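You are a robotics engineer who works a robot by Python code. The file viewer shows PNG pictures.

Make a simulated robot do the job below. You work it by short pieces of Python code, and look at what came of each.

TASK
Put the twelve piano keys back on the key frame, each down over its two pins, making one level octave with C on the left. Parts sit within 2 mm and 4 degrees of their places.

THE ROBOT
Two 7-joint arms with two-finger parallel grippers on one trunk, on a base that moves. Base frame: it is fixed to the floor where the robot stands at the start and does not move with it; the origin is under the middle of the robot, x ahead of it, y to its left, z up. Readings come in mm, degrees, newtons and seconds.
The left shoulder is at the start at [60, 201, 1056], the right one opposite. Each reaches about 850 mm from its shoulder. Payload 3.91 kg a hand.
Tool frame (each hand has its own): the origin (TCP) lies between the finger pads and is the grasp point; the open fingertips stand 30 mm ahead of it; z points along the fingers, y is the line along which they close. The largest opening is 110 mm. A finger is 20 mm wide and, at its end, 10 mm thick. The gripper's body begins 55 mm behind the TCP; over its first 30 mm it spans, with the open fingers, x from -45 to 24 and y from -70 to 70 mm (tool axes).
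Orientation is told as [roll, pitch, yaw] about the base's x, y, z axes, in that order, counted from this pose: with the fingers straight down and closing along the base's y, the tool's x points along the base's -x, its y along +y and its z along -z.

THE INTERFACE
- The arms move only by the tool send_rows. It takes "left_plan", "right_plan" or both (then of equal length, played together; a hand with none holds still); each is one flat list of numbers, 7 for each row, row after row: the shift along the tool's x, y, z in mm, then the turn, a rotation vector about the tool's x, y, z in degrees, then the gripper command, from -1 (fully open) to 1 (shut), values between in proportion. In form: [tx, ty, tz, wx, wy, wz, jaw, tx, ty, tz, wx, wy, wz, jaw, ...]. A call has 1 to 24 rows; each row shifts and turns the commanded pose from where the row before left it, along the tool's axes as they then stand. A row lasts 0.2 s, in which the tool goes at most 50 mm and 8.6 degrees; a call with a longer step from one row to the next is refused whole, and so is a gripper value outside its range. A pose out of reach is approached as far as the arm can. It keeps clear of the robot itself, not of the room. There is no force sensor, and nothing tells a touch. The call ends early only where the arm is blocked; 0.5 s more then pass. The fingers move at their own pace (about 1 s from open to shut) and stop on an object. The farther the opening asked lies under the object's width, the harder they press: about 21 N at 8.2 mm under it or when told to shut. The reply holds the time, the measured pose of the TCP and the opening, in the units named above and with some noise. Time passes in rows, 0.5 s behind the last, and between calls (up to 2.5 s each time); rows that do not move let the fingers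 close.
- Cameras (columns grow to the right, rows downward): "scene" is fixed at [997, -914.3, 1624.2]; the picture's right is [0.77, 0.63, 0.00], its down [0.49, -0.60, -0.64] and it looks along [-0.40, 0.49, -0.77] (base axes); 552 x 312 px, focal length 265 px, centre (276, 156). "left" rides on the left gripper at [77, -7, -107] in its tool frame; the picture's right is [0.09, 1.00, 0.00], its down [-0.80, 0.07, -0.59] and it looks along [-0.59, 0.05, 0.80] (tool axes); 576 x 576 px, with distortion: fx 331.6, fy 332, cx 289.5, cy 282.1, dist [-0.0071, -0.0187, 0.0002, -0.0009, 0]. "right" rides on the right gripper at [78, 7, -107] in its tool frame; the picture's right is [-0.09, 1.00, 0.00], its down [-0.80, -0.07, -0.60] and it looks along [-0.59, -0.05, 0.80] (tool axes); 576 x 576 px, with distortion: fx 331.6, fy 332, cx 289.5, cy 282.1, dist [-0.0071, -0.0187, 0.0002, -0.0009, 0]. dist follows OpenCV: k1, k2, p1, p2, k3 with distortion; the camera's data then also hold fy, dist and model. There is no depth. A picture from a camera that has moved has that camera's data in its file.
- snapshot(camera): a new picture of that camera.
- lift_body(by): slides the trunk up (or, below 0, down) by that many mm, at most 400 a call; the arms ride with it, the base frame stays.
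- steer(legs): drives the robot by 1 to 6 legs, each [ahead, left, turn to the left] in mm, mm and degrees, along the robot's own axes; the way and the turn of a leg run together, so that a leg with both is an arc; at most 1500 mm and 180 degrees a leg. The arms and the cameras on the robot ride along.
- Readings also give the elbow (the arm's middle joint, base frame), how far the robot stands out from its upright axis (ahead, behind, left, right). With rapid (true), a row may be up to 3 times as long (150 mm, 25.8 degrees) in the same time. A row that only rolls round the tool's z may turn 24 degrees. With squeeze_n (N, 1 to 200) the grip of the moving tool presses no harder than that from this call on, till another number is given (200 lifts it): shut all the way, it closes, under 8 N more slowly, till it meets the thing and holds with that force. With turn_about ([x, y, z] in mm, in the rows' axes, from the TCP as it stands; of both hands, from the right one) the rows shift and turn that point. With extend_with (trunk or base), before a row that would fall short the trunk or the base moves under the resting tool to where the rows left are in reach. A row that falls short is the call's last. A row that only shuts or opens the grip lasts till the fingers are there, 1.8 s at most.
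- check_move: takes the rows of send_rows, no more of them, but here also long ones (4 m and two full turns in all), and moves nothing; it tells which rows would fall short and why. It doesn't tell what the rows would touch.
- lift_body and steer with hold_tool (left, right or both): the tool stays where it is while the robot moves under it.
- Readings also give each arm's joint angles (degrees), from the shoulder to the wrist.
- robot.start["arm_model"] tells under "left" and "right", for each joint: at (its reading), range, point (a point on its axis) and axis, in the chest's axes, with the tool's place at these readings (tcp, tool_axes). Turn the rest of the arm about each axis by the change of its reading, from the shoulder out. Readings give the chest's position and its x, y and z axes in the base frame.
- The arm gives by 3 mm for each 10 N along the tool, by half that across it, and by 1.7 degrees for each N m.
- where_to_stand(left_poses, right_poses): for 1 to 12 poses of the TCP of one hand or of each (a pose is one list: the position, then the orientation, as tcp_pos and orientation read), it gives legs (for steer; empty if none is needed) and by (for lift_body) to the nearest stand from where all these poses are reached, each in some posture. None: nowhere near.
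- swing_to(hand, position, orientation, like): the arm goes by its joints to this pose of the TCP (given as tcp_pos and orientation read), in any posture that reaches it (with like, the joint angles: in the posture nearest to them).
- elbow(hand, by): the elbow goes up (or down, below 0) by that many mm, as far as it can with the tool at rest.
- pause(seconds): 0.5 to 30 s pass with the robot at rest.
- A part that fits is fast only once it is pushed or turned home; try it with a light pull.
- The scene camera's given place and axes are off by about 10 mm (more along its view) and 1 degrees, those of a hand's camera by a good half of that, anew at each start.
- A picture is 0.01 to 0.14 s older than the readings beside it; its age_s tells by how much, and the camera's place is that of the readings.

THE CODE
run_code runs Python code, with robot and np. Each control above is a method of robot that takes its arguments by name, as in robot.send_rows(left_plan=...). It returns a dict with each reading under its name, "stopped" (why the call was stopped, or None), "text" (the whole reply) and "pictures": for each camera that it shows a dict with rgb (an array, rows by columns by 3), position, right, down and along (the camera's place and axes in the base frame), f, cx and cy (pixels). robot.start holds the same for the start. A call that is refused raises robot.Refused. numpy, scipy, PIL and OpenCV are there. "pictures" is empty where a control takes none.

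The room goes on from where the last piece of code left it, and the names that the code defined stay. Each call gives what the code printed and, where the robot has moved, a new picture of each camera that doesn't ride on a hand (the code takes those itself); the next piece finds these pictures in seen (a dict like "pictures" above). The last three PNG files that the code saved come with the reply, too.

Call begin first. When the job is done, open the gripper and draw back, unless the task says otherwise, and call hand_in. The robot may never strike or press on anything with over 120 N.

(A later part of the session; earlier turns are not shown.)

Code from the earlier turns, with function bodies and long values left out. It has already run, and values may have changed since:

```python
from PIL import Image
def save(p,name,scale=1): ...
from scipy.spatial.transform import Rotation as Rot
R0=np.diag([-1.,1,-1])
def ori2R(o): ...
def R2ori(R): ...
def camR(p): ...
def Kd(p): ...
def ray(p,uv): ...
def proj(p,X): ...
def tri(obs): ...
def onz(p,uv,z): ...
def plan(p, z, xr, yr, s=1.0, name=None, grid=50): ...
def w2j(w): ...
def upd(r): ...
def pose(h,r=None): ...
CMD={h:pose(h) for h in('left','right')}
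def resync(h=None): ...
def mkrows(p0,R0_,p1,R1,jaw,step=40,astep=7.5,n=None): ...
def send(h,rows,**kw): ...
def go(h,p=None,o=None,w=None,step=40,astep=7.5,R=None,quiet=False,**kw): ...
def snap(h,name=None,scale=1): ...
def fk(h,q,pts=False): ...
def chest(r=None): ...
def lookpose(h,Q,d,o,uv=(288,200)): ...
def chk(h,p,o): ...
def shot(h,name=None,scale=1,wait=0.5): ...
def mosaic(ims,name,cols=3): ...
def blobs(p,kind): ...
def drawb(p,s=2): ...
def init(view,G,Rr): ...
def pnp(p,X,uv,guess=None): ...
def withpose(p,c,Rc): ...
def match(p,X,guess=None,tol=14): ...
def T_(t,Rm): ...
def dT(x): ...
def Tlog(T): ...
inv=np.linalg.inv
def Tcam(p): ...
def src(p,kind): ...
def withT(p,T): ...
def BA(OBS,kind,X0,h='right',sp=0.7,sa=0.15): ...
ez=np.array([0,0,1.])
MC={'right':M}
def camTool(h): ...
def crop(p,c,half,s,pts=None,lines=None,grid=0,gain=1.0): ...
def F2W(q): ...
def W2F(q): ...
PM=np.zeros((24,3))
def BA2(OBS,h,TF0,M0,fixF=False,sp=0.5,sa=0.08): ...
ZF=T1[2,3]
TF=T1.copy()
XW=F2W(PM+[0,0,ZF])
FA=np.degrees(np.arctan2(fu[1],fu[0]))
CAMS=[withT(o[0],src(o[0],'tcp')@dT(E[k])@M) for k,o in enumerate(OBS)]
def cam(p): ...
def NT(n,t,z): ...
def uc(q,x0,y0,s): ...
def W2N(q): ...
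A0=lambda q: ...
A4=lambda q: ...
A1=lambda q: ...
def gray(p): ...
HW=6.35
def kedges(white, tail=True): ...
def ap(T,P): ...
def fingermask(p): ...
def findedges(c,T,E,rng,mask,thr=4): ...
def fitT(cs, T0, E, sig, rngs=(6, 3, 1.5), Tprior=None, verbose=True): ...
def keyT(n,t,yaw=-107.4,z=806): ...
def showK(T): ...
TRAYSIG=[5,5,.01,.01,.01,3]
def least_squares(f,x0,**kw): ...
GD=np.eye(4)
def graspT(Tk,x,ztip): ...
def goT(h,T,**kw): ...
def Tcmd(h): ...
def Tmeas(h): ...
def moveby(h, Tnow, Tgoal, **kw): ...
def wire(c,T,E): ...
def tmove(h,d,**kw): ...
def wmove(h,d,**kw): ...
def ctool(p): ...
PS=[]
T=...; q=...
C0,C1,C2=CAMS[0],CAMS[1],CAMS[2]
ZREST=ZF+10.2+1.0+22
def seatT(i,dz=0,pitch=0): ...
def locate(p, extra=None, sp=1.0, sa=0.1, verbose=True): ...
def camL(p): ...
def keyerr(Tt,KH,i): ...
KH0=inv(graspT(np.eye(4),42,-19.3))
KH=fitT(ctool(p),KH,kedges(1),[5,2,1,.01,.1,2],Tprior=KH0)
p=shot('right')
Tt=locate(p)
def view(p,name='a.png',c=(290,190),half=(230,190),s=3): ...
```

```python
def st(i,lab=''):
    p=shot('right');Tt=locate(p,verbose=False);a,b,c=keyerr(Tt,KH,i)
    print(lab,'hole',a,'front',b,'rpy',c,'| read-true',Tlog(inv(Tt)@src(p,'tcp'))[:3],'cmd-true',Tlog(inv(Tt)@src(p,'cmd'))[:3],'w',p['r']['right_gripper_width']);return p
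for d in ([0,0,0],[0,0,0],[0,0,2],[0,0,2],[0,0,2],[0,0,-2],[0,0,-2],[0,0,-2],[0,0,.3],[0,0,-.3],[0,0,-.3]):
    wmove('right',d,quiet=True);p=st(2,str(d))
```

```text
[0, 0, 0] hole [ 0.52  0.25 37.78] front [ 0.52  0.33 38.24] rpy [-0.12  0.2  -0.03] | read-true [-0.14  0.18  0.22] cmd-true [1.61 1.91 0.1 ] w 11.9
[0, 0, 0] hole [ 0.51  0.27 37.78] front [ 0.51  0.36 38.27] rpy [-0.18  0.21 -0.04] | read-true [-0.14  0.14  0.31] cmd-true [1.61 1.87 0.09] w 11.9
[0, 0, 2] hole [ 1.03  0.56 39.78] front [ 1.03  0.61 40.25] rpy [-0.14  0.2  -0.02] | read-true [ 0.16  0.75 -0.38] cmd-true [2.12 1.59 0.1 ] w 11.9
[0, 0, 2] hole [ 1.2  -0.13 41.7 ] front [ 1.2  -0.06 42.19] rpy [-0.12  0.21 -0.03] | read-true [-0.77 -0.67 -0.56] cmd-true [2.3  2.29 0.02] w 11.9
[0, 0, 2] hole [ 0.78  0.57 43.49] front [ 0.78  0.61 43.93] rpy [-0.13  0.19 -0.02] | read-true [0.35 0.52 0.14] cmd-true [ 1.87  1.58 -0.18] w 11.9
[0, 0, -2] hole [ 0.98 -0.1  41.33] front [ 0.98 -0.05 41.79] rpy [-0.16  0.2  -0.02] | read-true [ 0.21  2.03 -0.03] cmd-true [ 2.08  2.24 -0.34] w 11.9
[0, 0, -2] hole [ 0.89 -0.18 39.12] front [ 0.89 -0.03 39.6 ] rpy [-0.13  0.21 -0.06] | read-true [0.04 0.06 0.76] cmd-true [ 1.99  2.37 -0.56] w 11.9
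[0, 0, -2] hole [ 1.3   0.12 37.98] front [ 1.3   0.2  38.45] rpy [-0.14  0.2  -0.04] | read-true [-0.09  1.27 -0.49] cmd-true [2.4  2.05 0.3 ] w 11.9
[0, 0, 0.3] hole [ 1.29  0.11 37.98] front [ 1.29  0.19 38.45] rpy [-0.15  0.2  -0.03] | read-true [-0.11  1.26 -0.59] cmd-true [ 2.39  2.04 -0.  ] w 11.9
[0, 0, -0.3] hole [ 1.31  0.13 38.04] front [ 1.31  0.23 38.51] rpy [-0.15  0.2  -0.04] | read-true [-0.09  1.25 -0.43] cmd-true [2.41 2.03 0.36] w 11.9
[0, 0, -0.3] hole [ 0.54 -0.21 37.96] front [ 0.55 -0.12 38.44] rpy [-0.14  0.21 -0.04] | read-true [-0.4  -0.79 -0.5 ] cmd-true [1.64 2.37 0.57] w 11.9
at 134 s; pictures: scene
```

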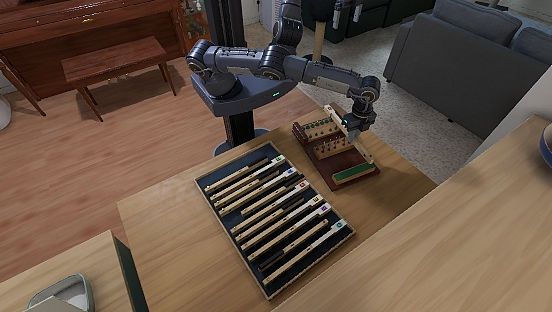

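```python
def fmove(h,d,rpy=(0,0,0),about=None,**kw):
    # shift in frame axes; small turn in frame axes about the point 'about' (tool coords)
    pc,Rc=CMD[h];dR=TF[:3,:3]@Rot.from_euler('xyz',rpy,degrees=True).as_matrix()@TF[:3,:3].T
    a=np.zeros(3) if about is None else Rc@about
    return go(h,pc+TF[:3,:3]@np.array(d,float)+a-dR@a,R=dR@Rc,quiet=True,**kw)
def st(i,lab='',white=True):
    global KH
    p=shot('right');Tt=locate(p,verbose=False)
    Kn=fitT(ctool(p),KH,kedges(white),[5,2,1,.01,.1,2],Tprior=KH0,verbose=False,rngs=(4,1.5));p['KH']=Kn
    a,b,c=keyerr(Tt,KH,i)
    print(lab,'hole',a,'front',b,'rpy',c,'| cmd-true',Tlog(inv(Tt)@src(p,'cmd'))[:3],'slip',Tlog(inv(KH)@Kn)[[0,1,2,5]],'w',p['r']['right_gripper_width']);return p
hole=ap(KH,[0,0,-22])
fmove('right',[-0.95,-0.15,-6],(0.14,-0.2,0.03),hole,step=3);p1=st(2)
PS=[p1]
fmove('right',[0,0,-3],step=2);PS.append(st(2))
fmove('right',[0,0,-3],step=2);PS.append(st(2))
mosaic([crop(q,(285,145),(50,60),6,gain=1.4,grid=20) for q in PS],'a.png',3)
```

```text
hole [-0.08 -0.25 31.68] front [-0.08 -0.16 32.11] rpy [ 0.18  0.18 -0.04] | cmd-true [2.07 2.38 0.18] slip [ 0.1   0.   -0.15 -0.07] w 11.9
 hole [-0.41 -0.97 29.3 ] front [-0.41 -0.86 29.77] rpy [ 0.26  0.2  -0.05] | cmd-true [1.75 3.16 0.79] slip [ 0.14 -0.   -0.24 -0.07] w 11.9
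 hole [-0.56 -0.22 26.76] front [-0.56 -0.06 27.19] rpy [ 0.24  0.18 -0.07] | cmd-true [1.59 2.41 1.26] slip [ 0.14  0.   -0.21 -0.07] w 11.9
at 137 s; pictures: scene, a.png
```

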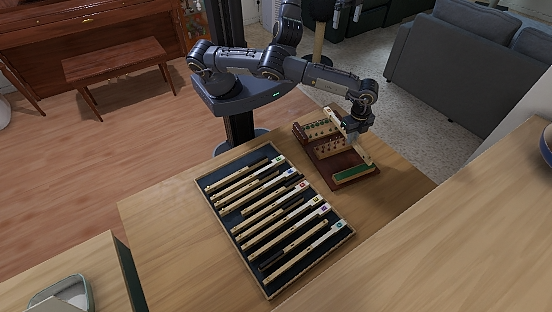

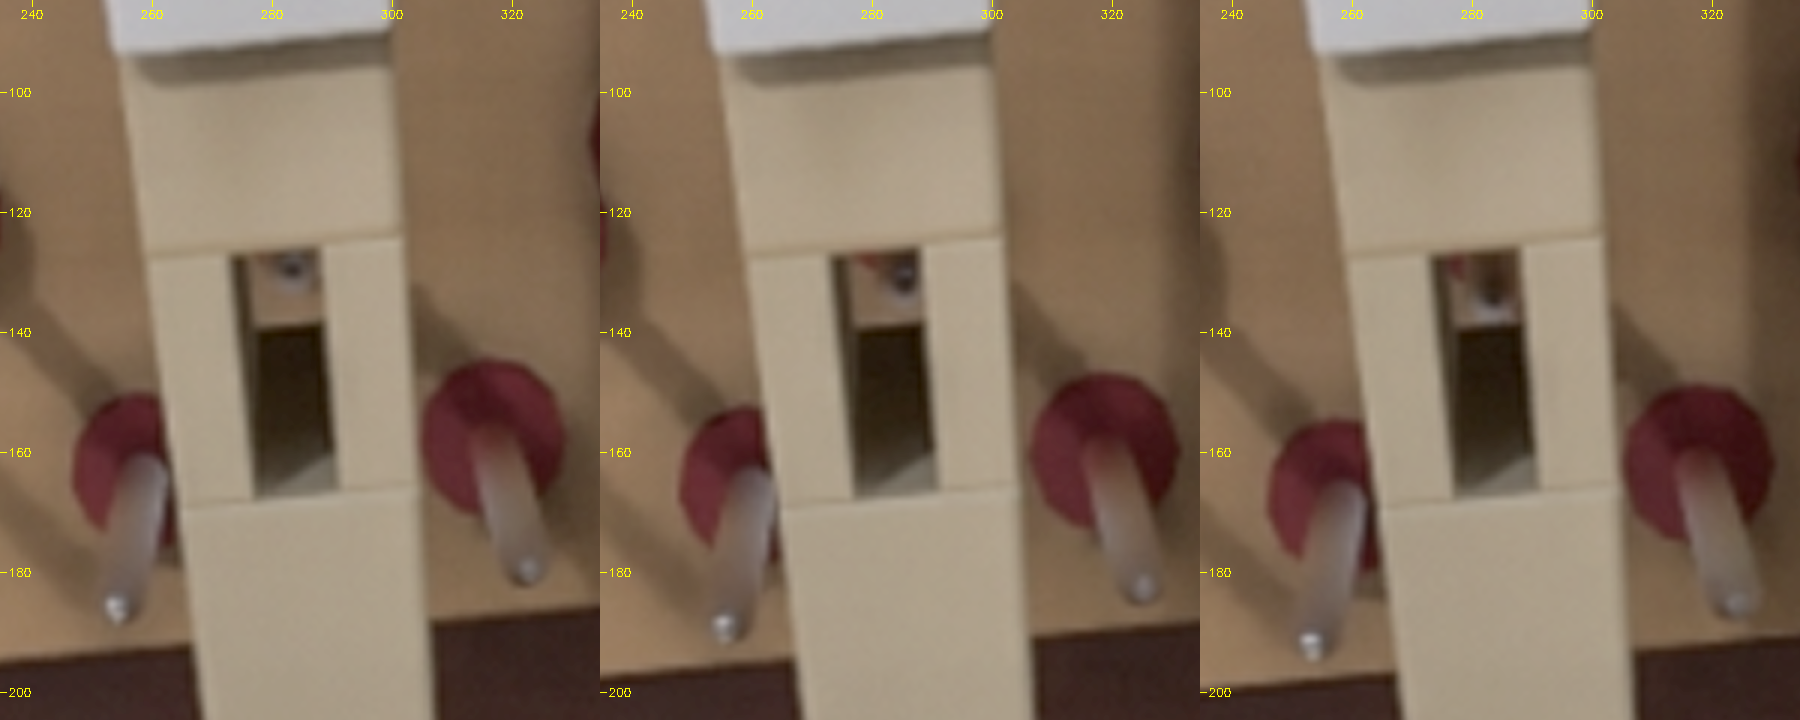

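```python
PS=[]
fmove('right',[0.3,0.3,-6],step=2);PS.append(st(2))
fmove('right',[0,0,-6],step=2);PS.append(st(2))
fmove('right',[0,0,-5],step=2);PS.append(st(2))
mosaic([crop(q,(285,145),(50,60),6,gain=1.4,grid=20) for q in PS],'a.png',3)
```

```text
hole [ 0.83  0.27 20.23] front [ 0.83  0.16 20.68] rpy [0.26 0.19 0.05] | cmd-true [2.68 2.15 0.73] slip [ 0.11  0.01 -0.1  -0.07] w 11.9
 hole [ 0.68 -0.41 13.61] front [ 0.68 -0.23 13.84] rpy [ 0.17  0.1  -0.08] | cmd-true [2.49 2.87 0.17] slip [-0.07  0.04  0.28 -0.07] w 11.9
 hole [0.01 0.37 9.31] front [0.01 0.33 9.53] rpy [0.19 0.09 0.02] | cmd-true [1.81 2.03 0.87] slip [-0.13  0.04  0.38 -0.07] w 11.9
at 142 s; pictures: scene, a.png
```

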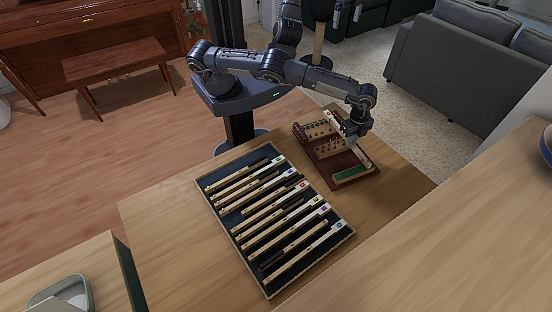

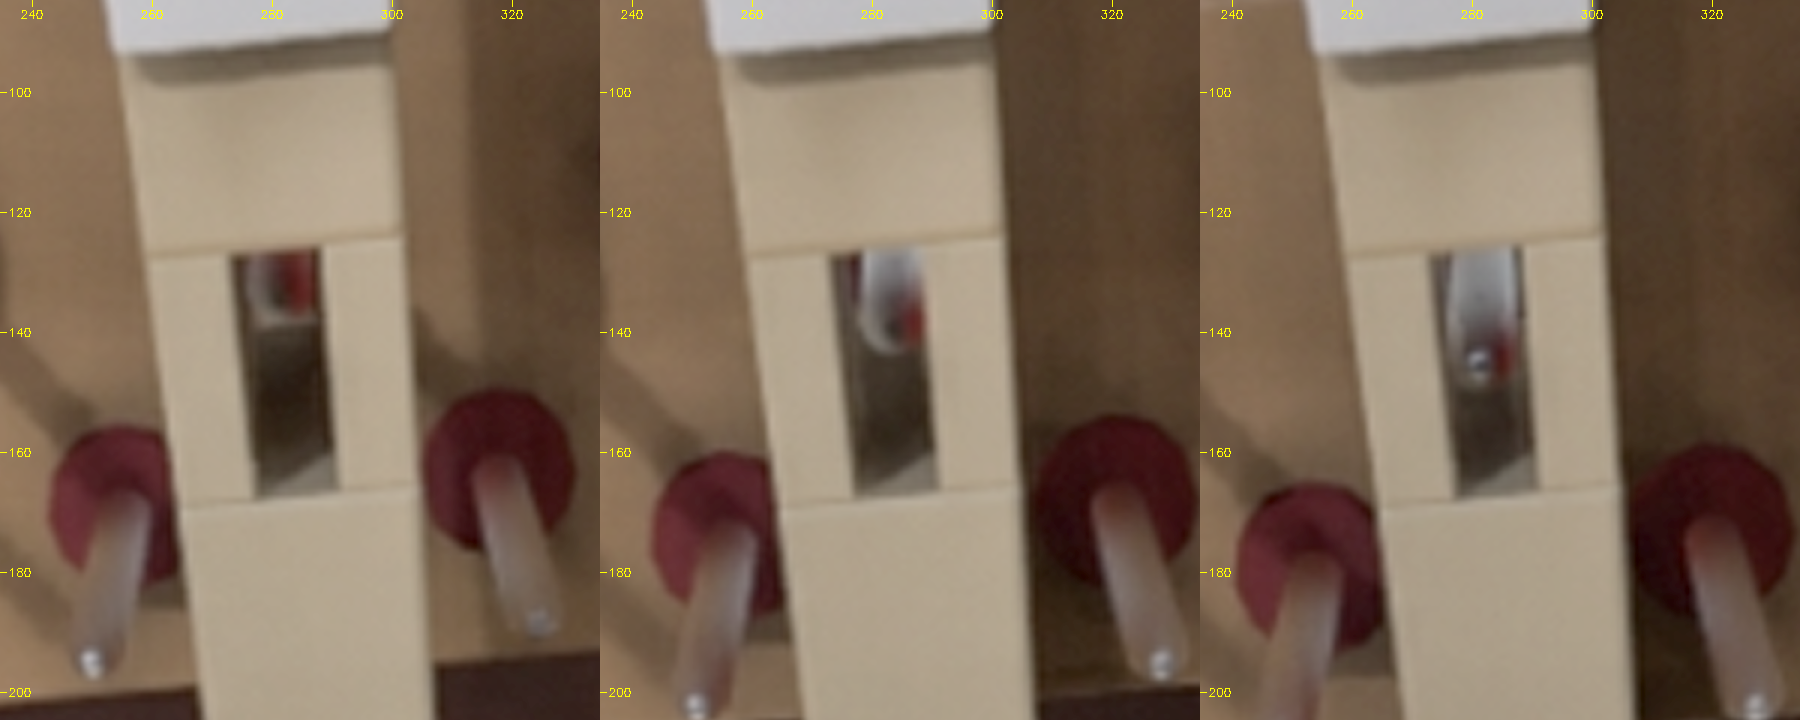

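```python
PS=[]
fmove('right',[-0.3,0,-4],step=2);PS.append(st(2))
fmove('right',[0,0,-2.5],step=2);PS.append(st(2))
fmove('right',[0,0,-2],step=2);PS.append(st(2))
mosaic([crop(q,(285,145),(50,60),6,gain=1.4,grid=20) for q in PS],'a.png',3)
```

```text
hole [0.17 0.43 4.57] front [0.17 0.29 4.99] rpy [0.08 0.18 0.06] | cmd-true [2.31 1.88 0.06] slip [-0.11  0.02  0.36 -0.04] w 11.9
 hole [ 0.18 -0.11  2.43] front [ 0.18 -0.08  2.63] rpy [ 0.22  0.09 -0.01] | cmd-true [2.28 2.55 0.5 ] slip [-0.06  0.02  0.27 -0.04] w 11.9
 hole [0.37 0.44 0.34] front [0.37 0.27 0.32] rpy [ 0.14 -0.01  0.07] | cmd-true [2.41 1.9  0.47] slip [-0.2   0.01  0.53 -0.  ] w 11.9
at 145 s; pictures: scene, a.png
```

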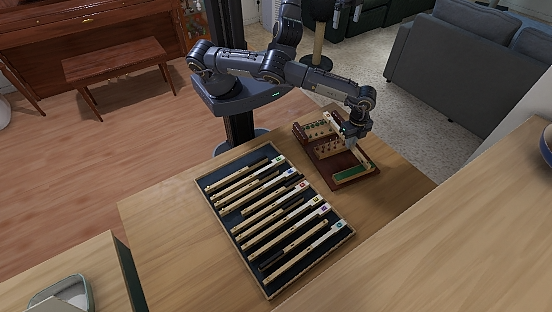

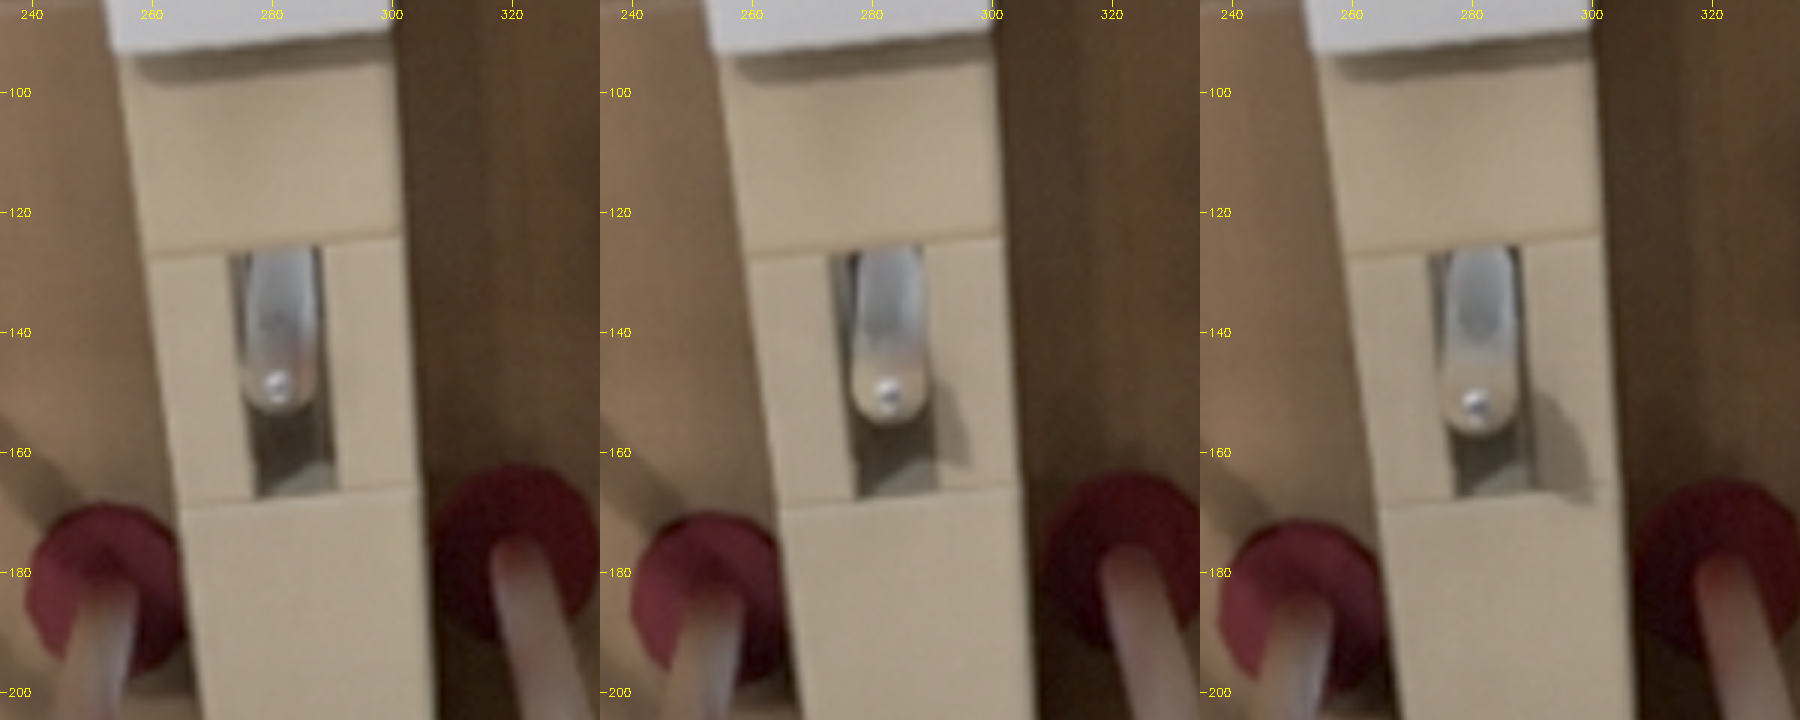

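```python
go('right',w=18);p=st(2);print(Tlog(inv(seatT(2))@p['T']@p['KH']))
wmove('right',[0,0,45],step=12)
go('right',F2W([100,40,960]),[0,0,FA],w=90)
p2=shot('right');locate(p2)
T=fitT(camL(p2),seatT(2),kedges(1),[2,2,2,.01,1,1]);print(Tlog(inv(seatT(2))@T))
Image.fromarray(np.hstack([crop(p,(285,190),(60,190),3.5,gain=1.3),crop(p2,(260,190),(190,190),3.5,gain=1.3)])).save('a.png')
```

```text
right at [ 779.5 -179.5  856.9] [0.1, 0.0, -27.5] err [ 1.65 -1.42  0.03] [-0.22  0.11 -0.12] w 17.9 t 146.1
 hole [-0.11  0.99  0.28] front [-0.1   0.78  0.28] rpy [0.04 0.   0.09] | cmd-true [1.94 1.28 0.4 ] slip [ 0.21 -0.67 -0.33  0.06] w 17.9
[ 0.1   0.3  -0.05  0.04  0.02  0.15]
right at [ 779.  -181.1  901.6] [0.2, 0.0, -27.5] err [ 1.15 -3.02 -0.27] [-0.13  0.07 -0.12] w 17.9 t 147.8
right at [ 710.  -153.4  961.7] [-0.1, -0.3, -27.4] err [ 1.58 -0.18  1.7 ] [-0.23 -0.22  0.15] w 90.1 t 149.0
  loc n 15 res 0.11 corr [-0.42 -0.52 -0.02 -0.04 -0.02  0.08]
  edges 0:41/0.04 1:41/0.03 2:7/0.25 3:7/0.42 4:5/-0.09 5:5/-0.10 6:21/-0.00 7:21/0.03 mad 0.08
[-0.79  0.2   2.17  0.   -0.15  0.12]
at 150 s; pictures: scene, a.png
```

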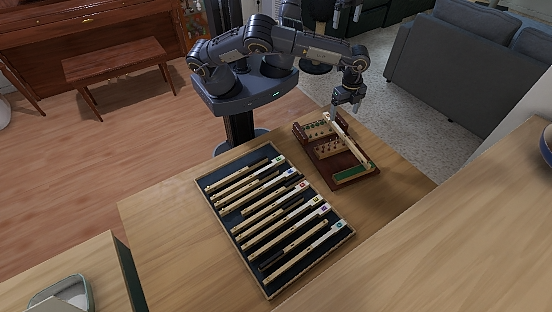

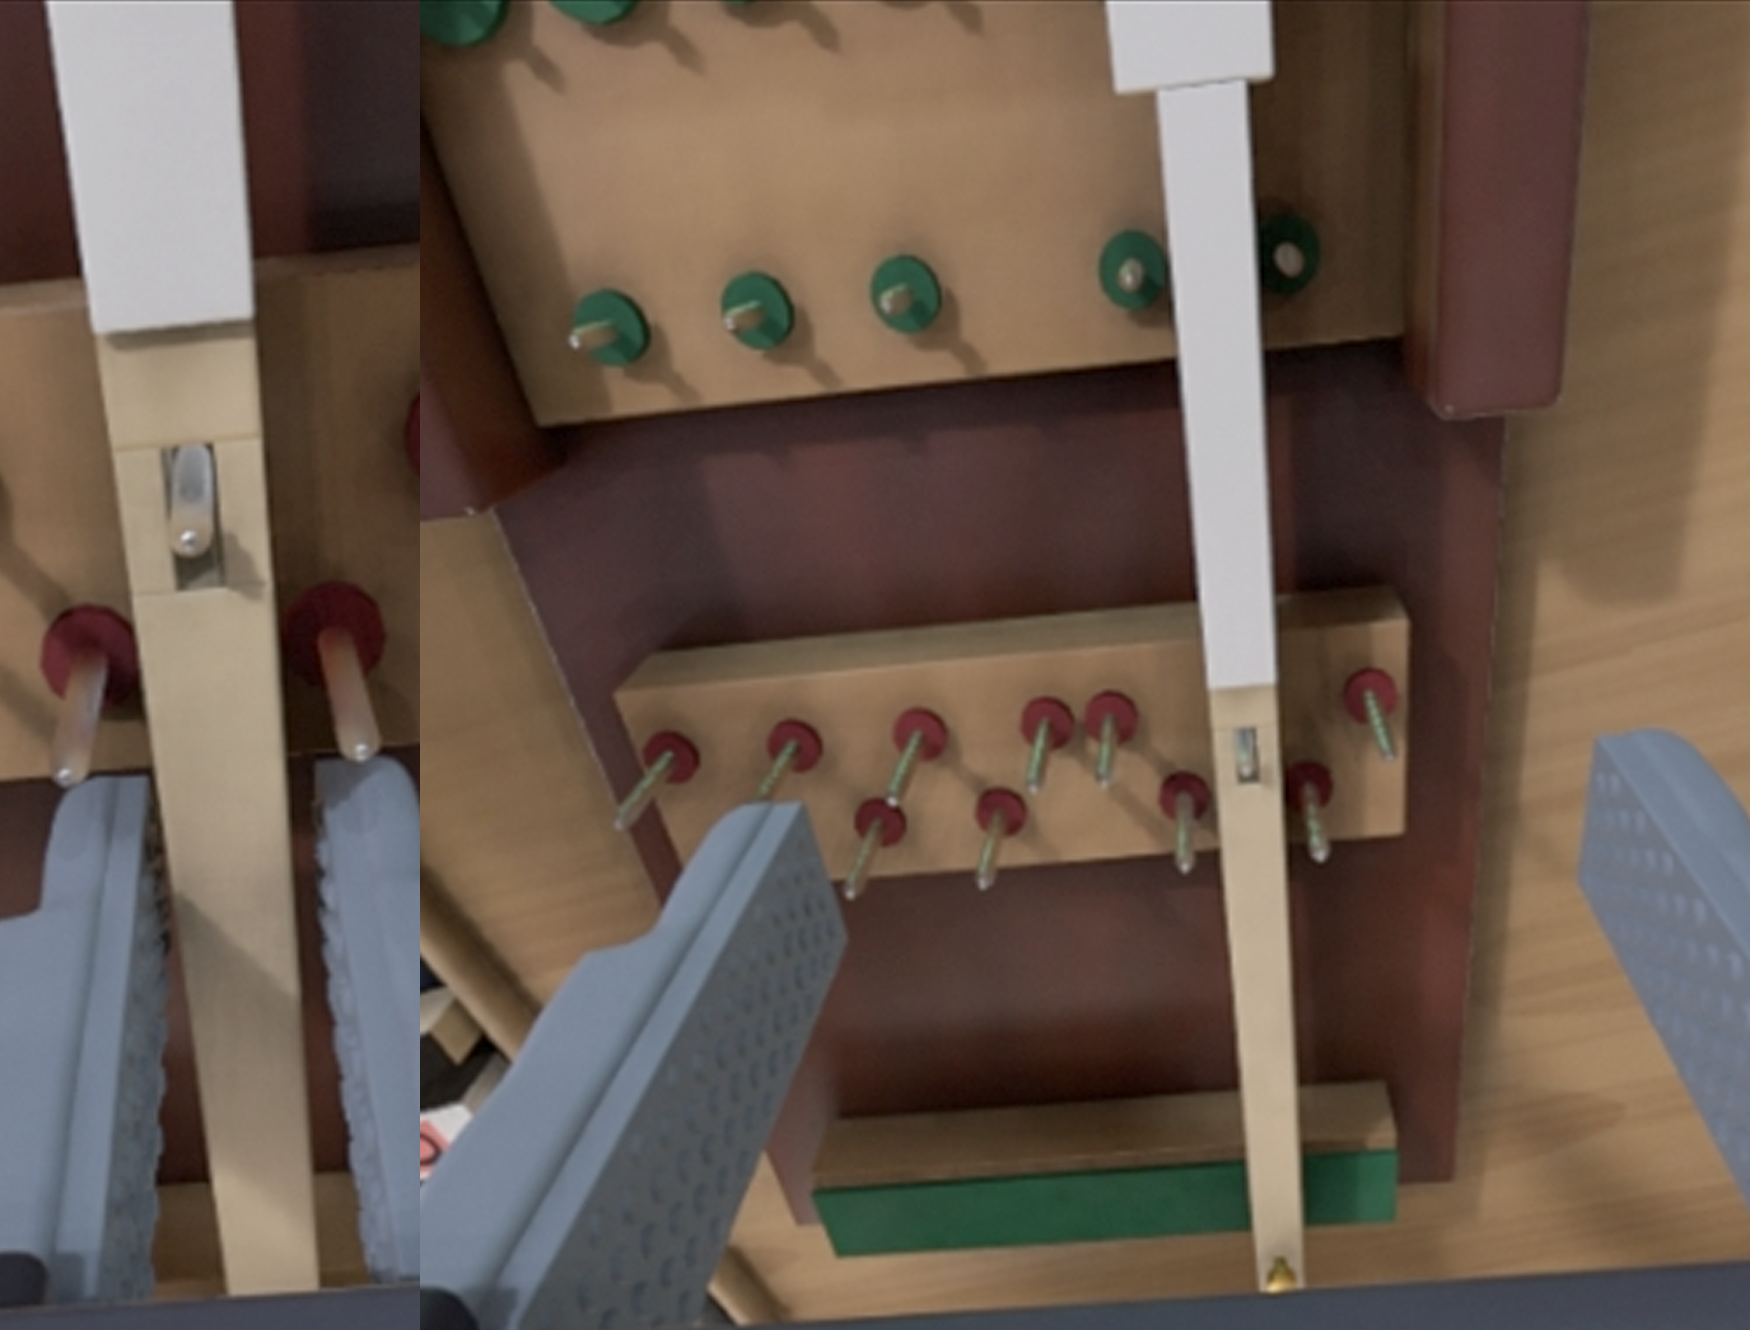

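```python
go('right',w=110,quiet=True)
o=[0,-35,FA+70];pp=lookpose('right',F2W([70,48,825]),260,o,uv=(288,230));print(W2F(pp),chk('right',pp,o)['text'])
```

```text
[ 28.69 -49.07 903.07] every row is in reach
at 150 s; pictures: scene
```

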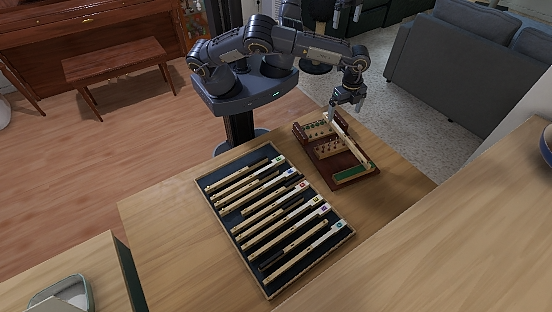

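```python
go('right',pp+[0,0,50],o);go('right',pp,o,step=15)
p=shot('right');locate(p);cl=camL(p)
def keybox(i,white=True):
    E=[];x1=165 if white else 145;x0=-105 if white else -124
    for y in(-HW,HW):
        for z in (0,-22): E.append(([x0,y,z],[x1,y,z]))
    if white:
        yc=PM[i,1]-PM[12+i,1]
        for y in (yc-11.25,yc+11.25):
            for z in (1.5,-22): E.append(([-157,y,z],[-105,y,z]))
            E.append(([-157,y,1.5],[-157,y,-22]))
    return E
Image.fromarray(crop(p,(290,230),(230,130),3.8,gain=1.4)).save('a.png')
Image.fromarray(crop(p,(290,230),(230,130),3.8,gain=1.4,lines=wire(cl,seatT(2),keybox(2)))).save('b.png')
```

```text
right at [ 603.9 -198.3  953. ] [-0.4, -34.8, 42.3] err [-0.1   0.91 -0.07] [-0.38 -0.07 -0.38] w 110.0 t 153.1
right at [ 604.9 -200.5  904.2] [-0.1, -34.7, 42.1] err [ 0.9  -1.29  1.13] [-0.26  0.17 -0.41] w 110.0 t 154.3
  loc n 9 res 0.17 corr [-0.59 -0.45  0.67  0.05  0.08  0.11]
at 155 s; pictures: scene, a.png, b.png
```

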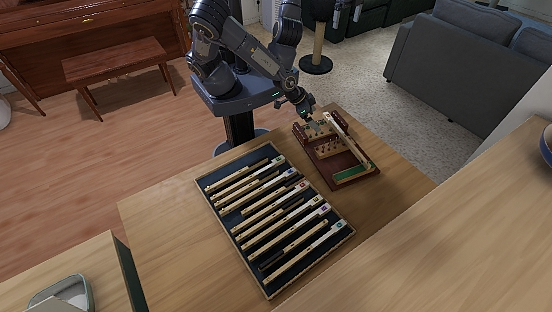

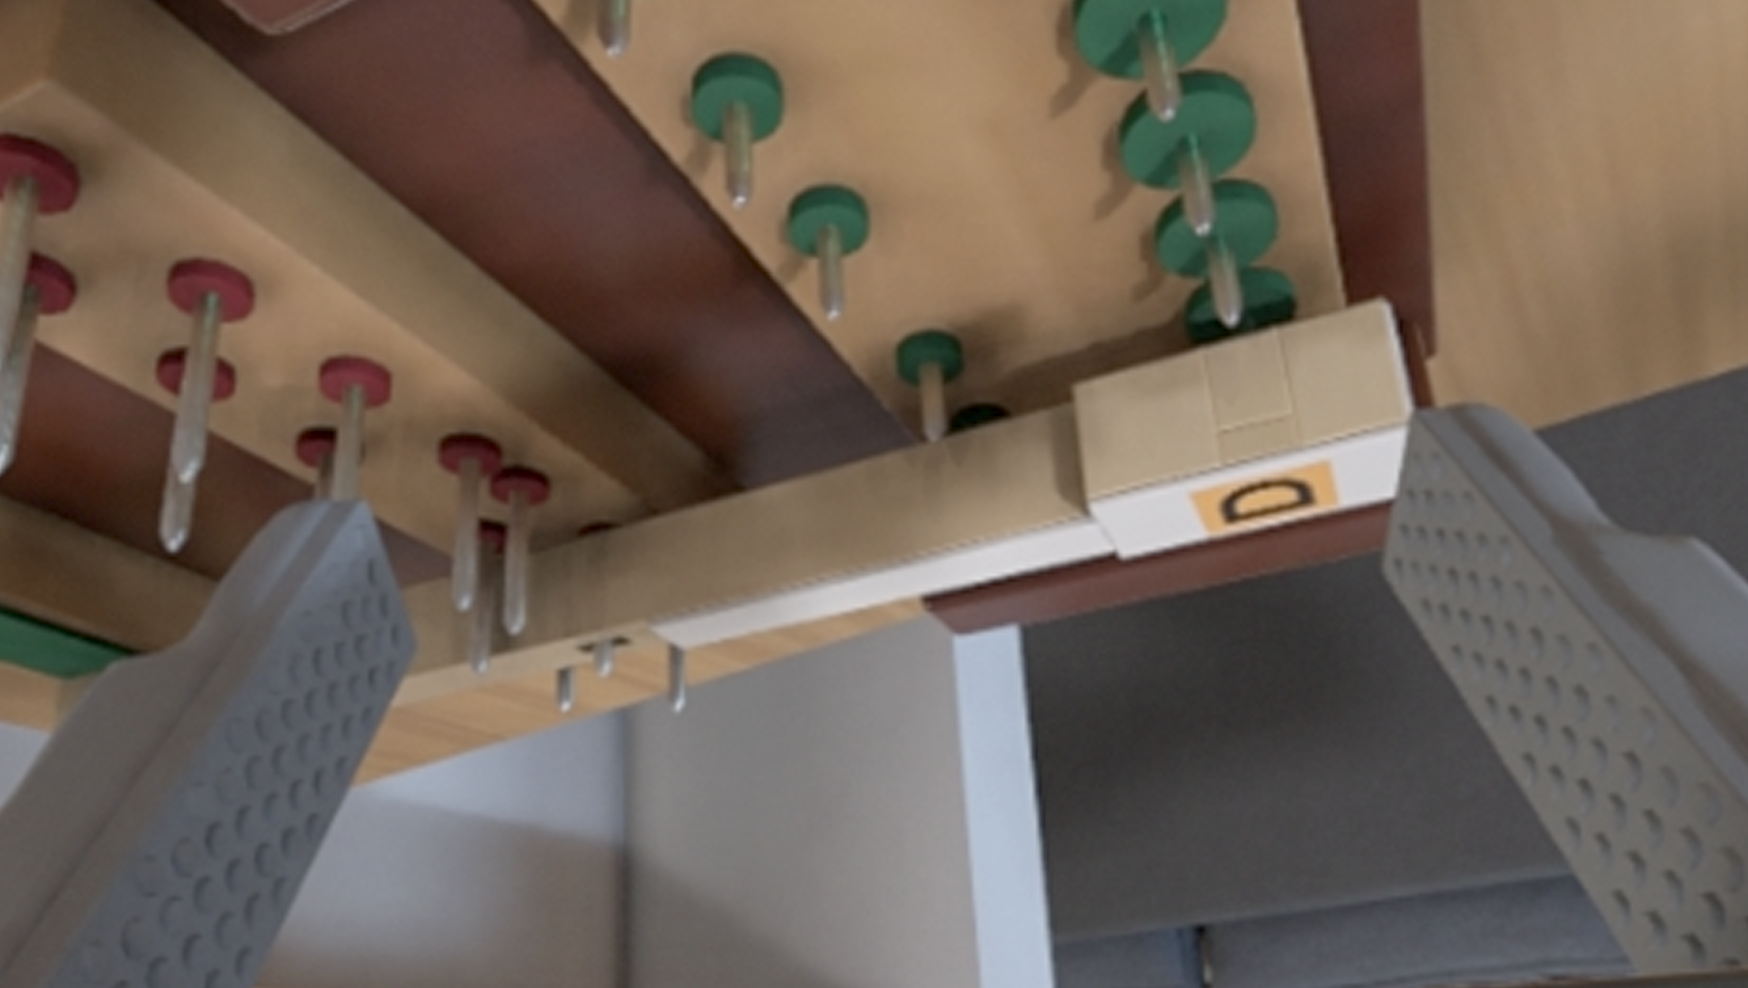

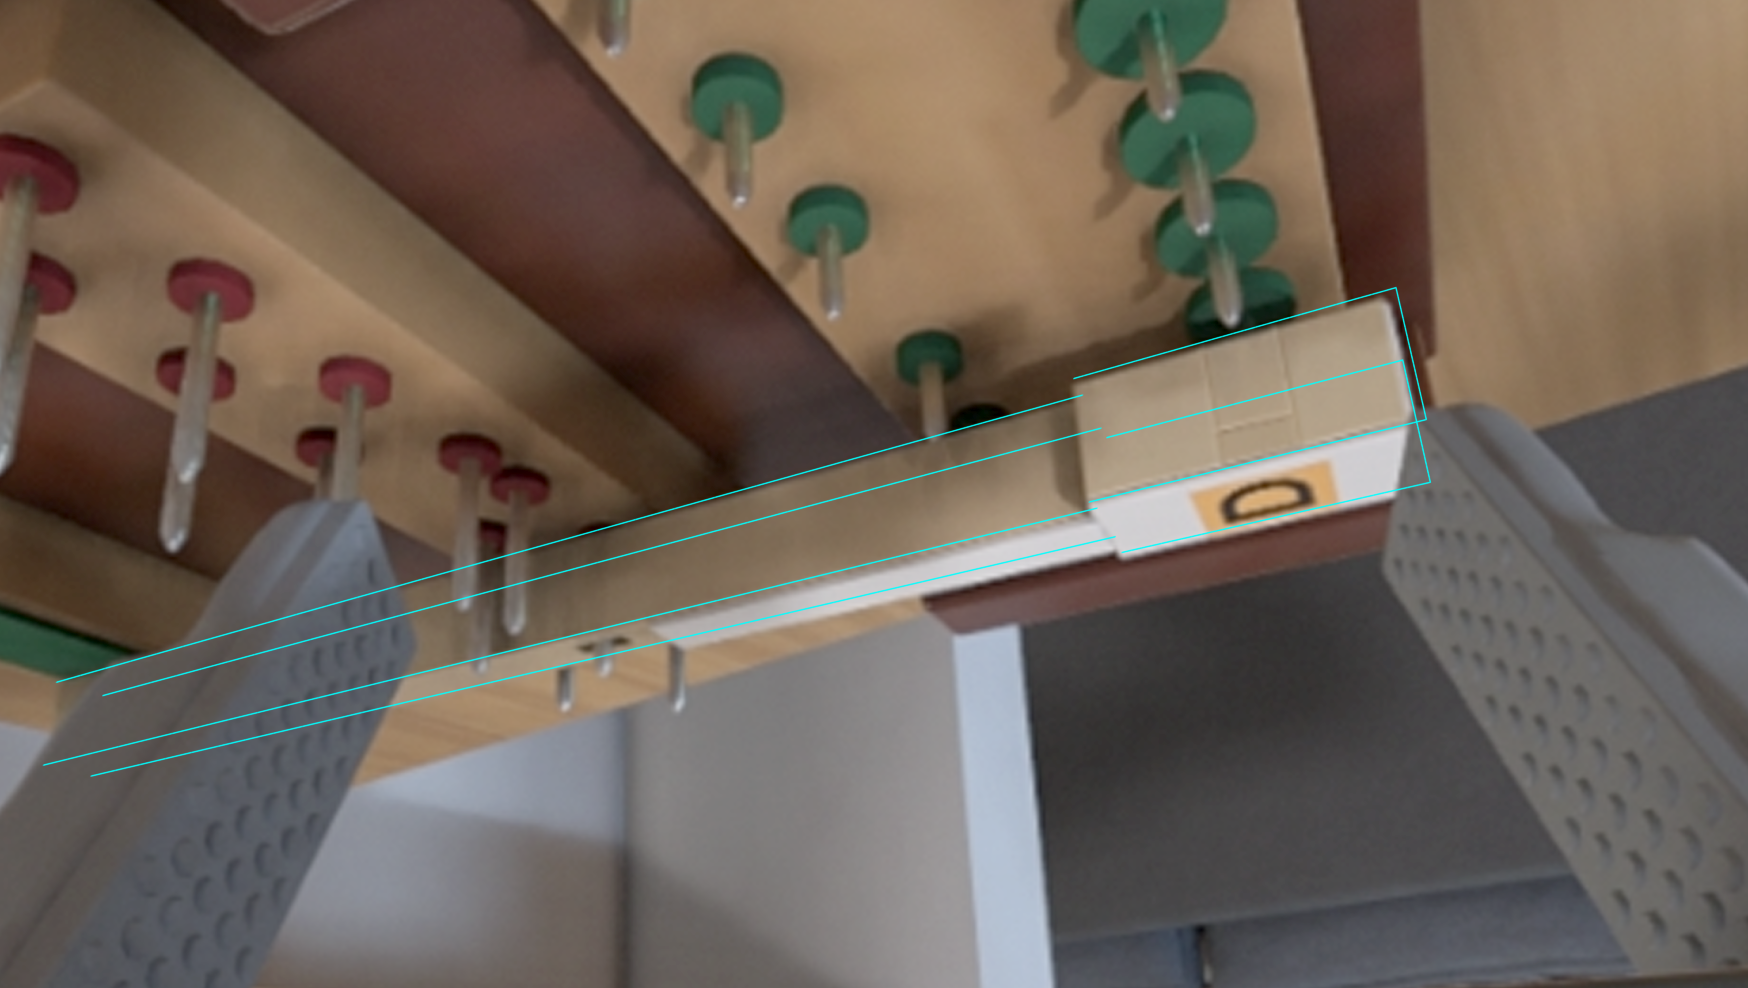

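```python
ZREST+=0.6
KZ=806.6
def raise_to(h,z,**kw):
    p=CMD[h][0].copy()
    if p[2]<z: p[2]=z;go(h,p,quiet=True,**kw)
def measure_key(T0,white,x=42,h=40,sig=None,w=21):
    goT('right',graspT(T0,x,h),w=w,quiet=True)
    p=shot('right');T=fitT(cam(p),T0,kedges(white),sig or TRAYSIG,rngs=(8,4,1.5));T=fitT(cam(p),T,kedges(white),sig or TRAYSIG,rngs=(3,1.5),verbose=False);print('key',showK(T));return T,p
def inhand(p,K0,white,sig=(5,2,1,.01,.1,2),Tprior=None,verbose=False):
    return fitT(ctool(p),K0,kedges(white),sig,rngs=(5,2.5,1.5),Tprior=Tprior,verbose=verbose)
def grab(T,white,x=42,depth=18.5):
    global KH,KH0
    moveby('right',Tmeas('right'),graspT(T,x,3),step=20,quiet=True)
    p=shot('right');T=fitT(cam(p),T,kedges(white),TRAYSIG,verbose=False)
    moveby('right',Tmeas('right'),graspT(T,x,-depth),step=8,quiet=True)
    p=shot('right');K=inv(src(p,'tcp'))@T;K=inhand(p,K,white);print('before close',Tlog(K@GD))
    if abs(K[1,3]-0.2)>0.8: tmove('right',[0,K[1,3]-0.2,0],quiet=True)
    go('right',w=0,quiet=True);p0=shot('right',wait=1)
    KH0=K.copy();KH0[1,3]=0.2
    KH0=T_(KH0[:3,3],Rot.from_euler('y',Tlog(K@GD)[4],degrees=True).as_matrix()@R0)
    KH=inhand(p0,KH0,white,verbose=True);print('closed',Tlog(KH@GD),p0['r']['right_gripper_width'])
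    PS=[p0]
    for dz in (5,15):
        wmove('right',[0,0,dz],step=4,quiet=True);p=shot('right');PS.append(p);Kn=inhand(p,KH,white,Tprior=KH0)
        d=Tlog(inv(KH)@Kn);print('lift',dz,d,p['r']['right_gripper_width'])
        if np.abs(d[:3]).max()>0.8 or abs(p['r']['right_gripper_width']-p0['r']['right_gripper_width'])>0.4: print('SLIP?');return False,PS
    wmove('right',[0,0,95],step=12,quiet=True);p=shot('right');PS.append(p);Kn=inhand(p,KH,white,Tprior=KH0);d=Tlog(inv(KH)@Kn);print('up',d,p['r']['right_gripper_width'])
    ok=np.abs(d[:3]).max()<0.8 and abs(p['r']['right_gripper_width']-p0['r']['right_gripper_width'])<0.4
    if ok: KH=Kn
    return ok,PS
raise_to('right',960)
go('right',NT(760,-380,950),[0,0,-105.6],w=21)
T,p=measure_key(keyT(759,-334.5,-105.6,KZ),1)
Image.fromarray(crop(p,(290,180),(150,180),2.5,lines=wire(cam(p),T,kedges(1)),gain=1.2)).save('a.png')
```

```text
right at [ 609.9 -592.1  951.2] [-0.2, -0.1, -105.8] err [-1.69 -2.22  1.2 ] [-0.04  0.22 -0.2 ] w 21.4 t 160.6
  edges 0:41/0.30 1:41/0.33 2:7/0.15 3:7/0.11 4:5/0.12 5:5/0.09 6:5/0.32 7:5/0.33 mad 0.28
key [ 760.38 -333.12  806.6    -0.     -0.   -105.58]
at 163 s; pictures: scene, a.png
```

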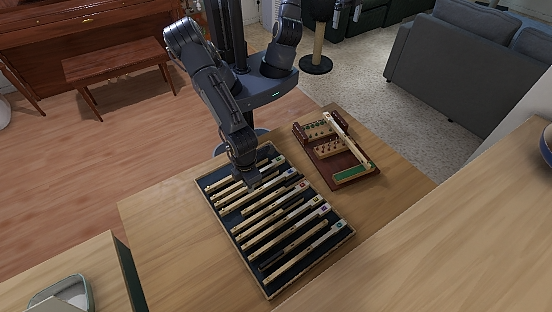

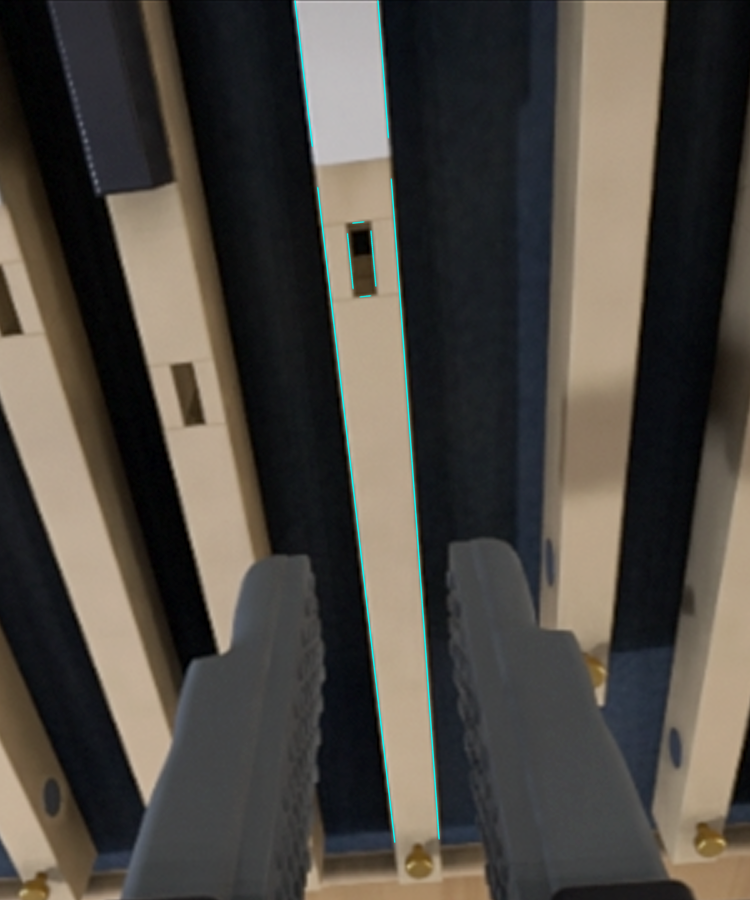

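```python
ok,PS=grab(T,1)
def hover(i,white=True,pitch=0):
    global KH
    goT('right',seatT(i,75,pitch)@inv(KH),step=20,astep=4,quiet=True)
    p=st(i,'75',white)
    moveby('right',p['T'],seatT(i,38,pitch)@inv(KH),step=10,quiet=True)
    return st(i,'38',white)
if ok:
    p=hover(9);view(p)
```

```text
before close [42.63 -0.28  9.62  0.4  -0.03  0.08]
  edges 0:9/0.02 1:17/0.06 2:7/0.36 3:7/0.46 4:5/-0.34 5:5/-0.24 6:4/0.03 7:4/0.05 mad 0.14
closed [42.69  0.28  9.25 -0.   -0.01  0.11] 11.9
lift 5 [-0.02  0.    0.01  0.   -0.   -0.01] 11.9
lift 15 [ 0.04 -0.01 -0.28  0.    0.   -0.  ] 11.9
up [ 0.05 -0.   -0.36 -0.    0.01  0.01] 11.9
75 hole [ 3.43 -2.4  76.18] front [ 3.44 -1.78 76.23] rpy [-0.36  0.02 -0.27] | cmd-true [3.45 2.4  1.15] slip [ 0.02 -0.03 -0.4   0.02] w 11.9
38 hole [-1.4   0.06 37.45] front [-1.39  0.83 37.  ] rpy [-0.06 -0.19 -0.33] | cmd-true [1.94 2.55 0.76] slip [ 0.06 -0.03 -0.46 -0.  ] w 11.9
at 180 s; pictures: scene, a.png
```

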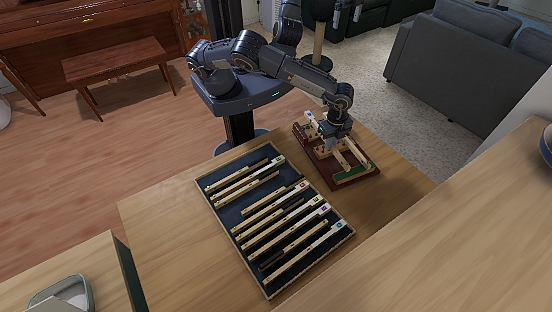

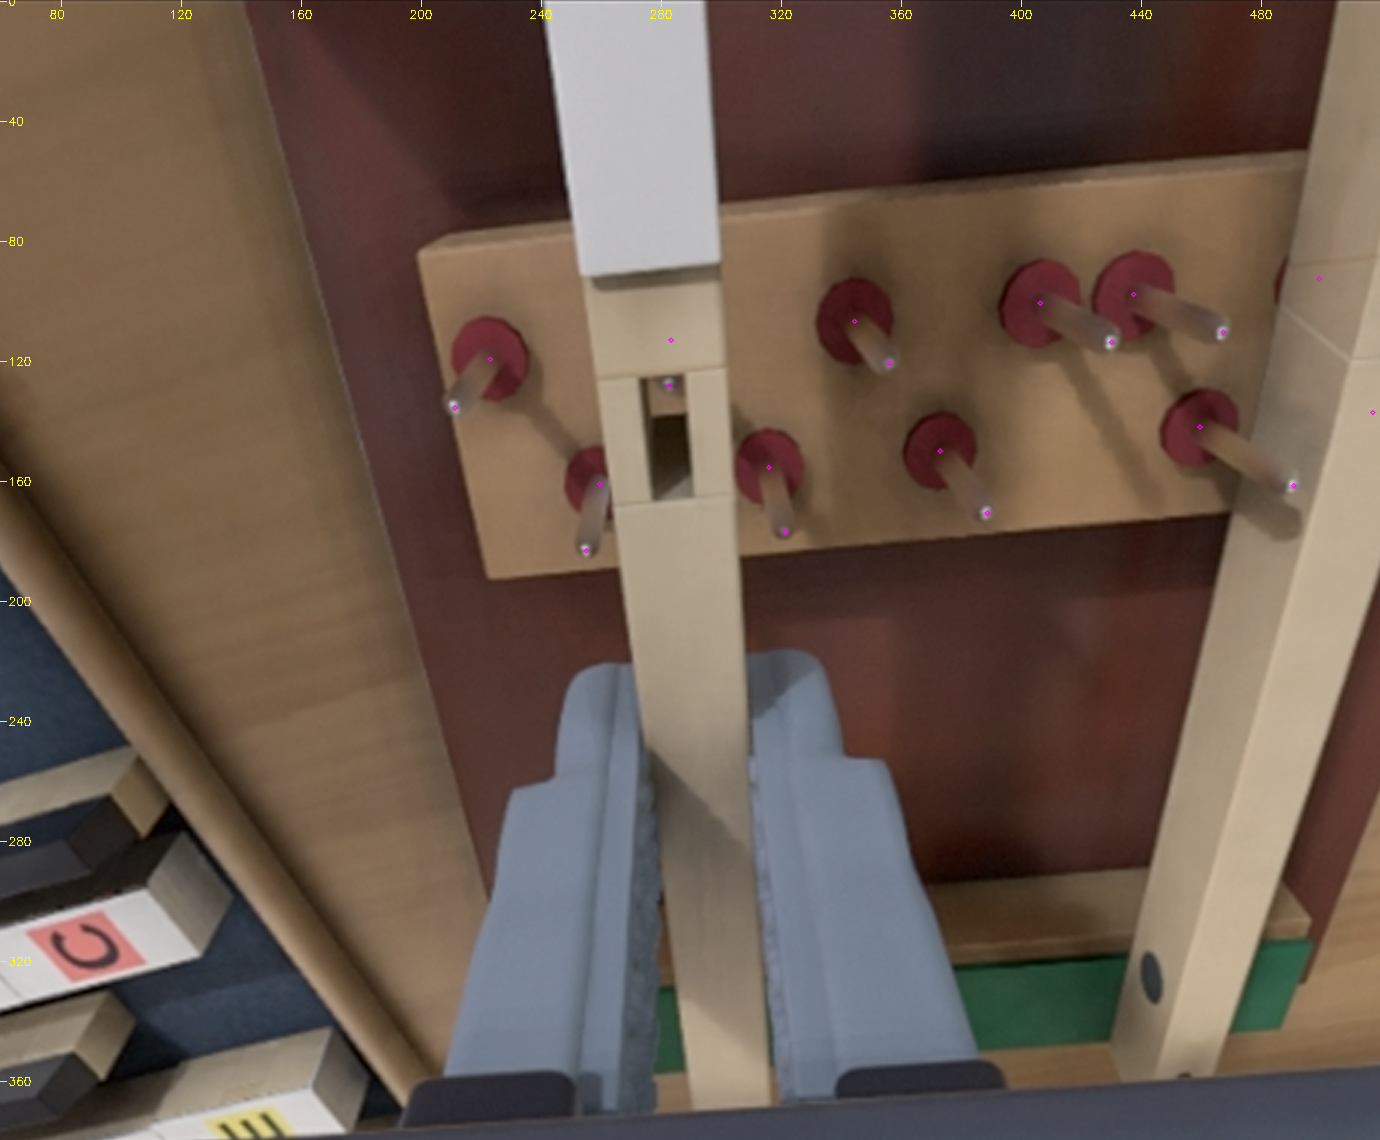

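```python
def step_to(i,p,dz,white=True,g=0.6,pitch=0,off=(0,0),yaw=0):
    a,b,c=keyerr(p['T'],KH,i);a=a-[off[0],off[1],0];c=c-[0,pitch,yaw]
    rpy=[-c[0]*.7 if abs(c[0])>0.35 else 0,-c[1]*.7 if abs(c[1])>0.35 else 0,-c[2] if abs(c[2])>0.06 else 0]
    fmove('right',[-g*a[0],-g*a[1],dz-a[2]],rpy,ap(KH,[0,0,-22]),step=2.5)
    return st(i,str(dz),white)
def align(i,p,dz,white=True,n=6,tol=(0.6,0.45,0.55),**kw):
    for k in range(n):
        p=step_to(i,p,dz,white,g=(0.9 if k==0 else 0.6),**kw);a,b,c=keyerr(p['T'],KH,i)
        if abs(a[0])<tol[0] and abs(a[1])<tol[1] and abs(b[1])<tol[2] and abs(c[2])<0.12: break
    return p
def lower(i,p,levels,white=True,**kw):
    PS=[];K0=p['KH']
    for dz in levels:
        p=step_to(i,p,dz,white,g=0.45,**kw);PS.append(p)
        a,b,c=keyerr(p['T'],KH,i);d=Tlog(inv(K0)@p['KH'])
        if abs(d[0])>0.6 or abs(d[1])>0.4 or abs(d[2])>1.2 or a[2]-dz>1.6: print('RESIST?');return False,PS
    return True,PS
def strip(PS,name='a.png',c=(285,145),half=(40,60),s=4,cols=5): mosaic([crop(q,c,half,s,gain=1.4) for q in PS],name,cols)
p=align(9,p,32)
ok,PS=lower(9,p,[27,21,14,8,4,0.3]);strip(PS)
```

```text
32 hole [-0.46  0.05 32.23] front [-0.46 -0.57 31.8 ] rpy [-0.02 -0.19  0.27] | cmd-true [1.61 2.35 0.98] slip [ 0.09 -0.04 -0.52 -0.01] w 11.9
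32 hole [-0.26 -0.64 32.31] front [-0.26 -1.28 31.87] rpy [-0.03 -0.19  0.28] | cmd-true [1.53 2.8  1.29] slip [ 0.07 -0.03 -0.43 -0.01] w 11.9
32 hole [ 0.13 -0.21 32.27] front [ 0.13  0.29 32.07] rpy [-0.02 -0.09 -0.22] | cmd-true [1.83 2.91 1.49] slip [ 0.06 -0.03 -0.42 -0.01] w 11.9
32 hole [ 0.45  0.59 31.15] front [ 0.46  1.08 30.94] rpy [ 0.05 -0.09 -0.21] | cmd-true [2.23 2.43 0.65] slip [ 0.11 -0.04 -0.58 -0.02] w 11.9
32 hole [-0.15 -0.   32.2 ] front [-0.15 -0.72 31.97] rpy [-0.1  -0.1   0.31] | cmd-true [1.87 2.37 0.85] slip [ 0.08 -0.03 -0.5  -0.02] w 11.9
32 hole [ 0.23  0.49 32.05] front [ 0.24  1.02 31.61] rpy [ 0.26 -0.19 -0.23] | cmd-true [2.13 2.22 0.99] slip [ 0.09 -0.03 -0.5  -0.02] w 11.9
27 hole [ 1.15 -0.13 27.01] front [ 1.15 -0.85 26.58] rpy [ 0.22 -0.19  0.31] | cmd-true [3.14 2.4  0.99] slip [ 0.09 -0.03 -0.52 -0.02] w 11.9
21 hole [-0.19  0.22 20.03] front [-0.19  0.74 19.6 ] rpy [ 0.2  -0.19 -0.22] | cmd-true [2.33 2.24 0.02] slip [ 0.06 -0.03 -0.38 -0.02] w 11.9
14 hole [-0.43  0.13 14.21] front [-0.42  0.5  13.53] rpy [ 0.16 -0.29 -0.16] | cmd-true [1.95 2.33 0.3 ] slip [-0.01 -0.01 -0.18 -0.01] w 11.9
8 hole [-0.48  0.38  8.28] front [-0.48 -0.34  7.62] rpy [-0.03 -0.28  0.31] | cmd-true [1.7  1.71 0.57] slip [-0.01 -0.01 -0.15 -0.02] w 11.9
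4 hole [-0.09 -0.21  4.45] front [-0.09  0.25  4.01] rpy [-0.1  -0.19 -0.2 ] | cmd-true [1.94 2.22 0.95] slip [-0.01 -0.   -0.1  -0.02] w 11.9
0.3 hole [-0.16  0.12  0.08] front [-0.16  0.57 -0.36] rpy [-0.12 -0.19 -0.19] | cmd-true [1.83 2.12 0.73] slip [-0.05 -0.01 -0.01  0.  ] w 11.9
at 195 s; pictures: scene, a.png
```

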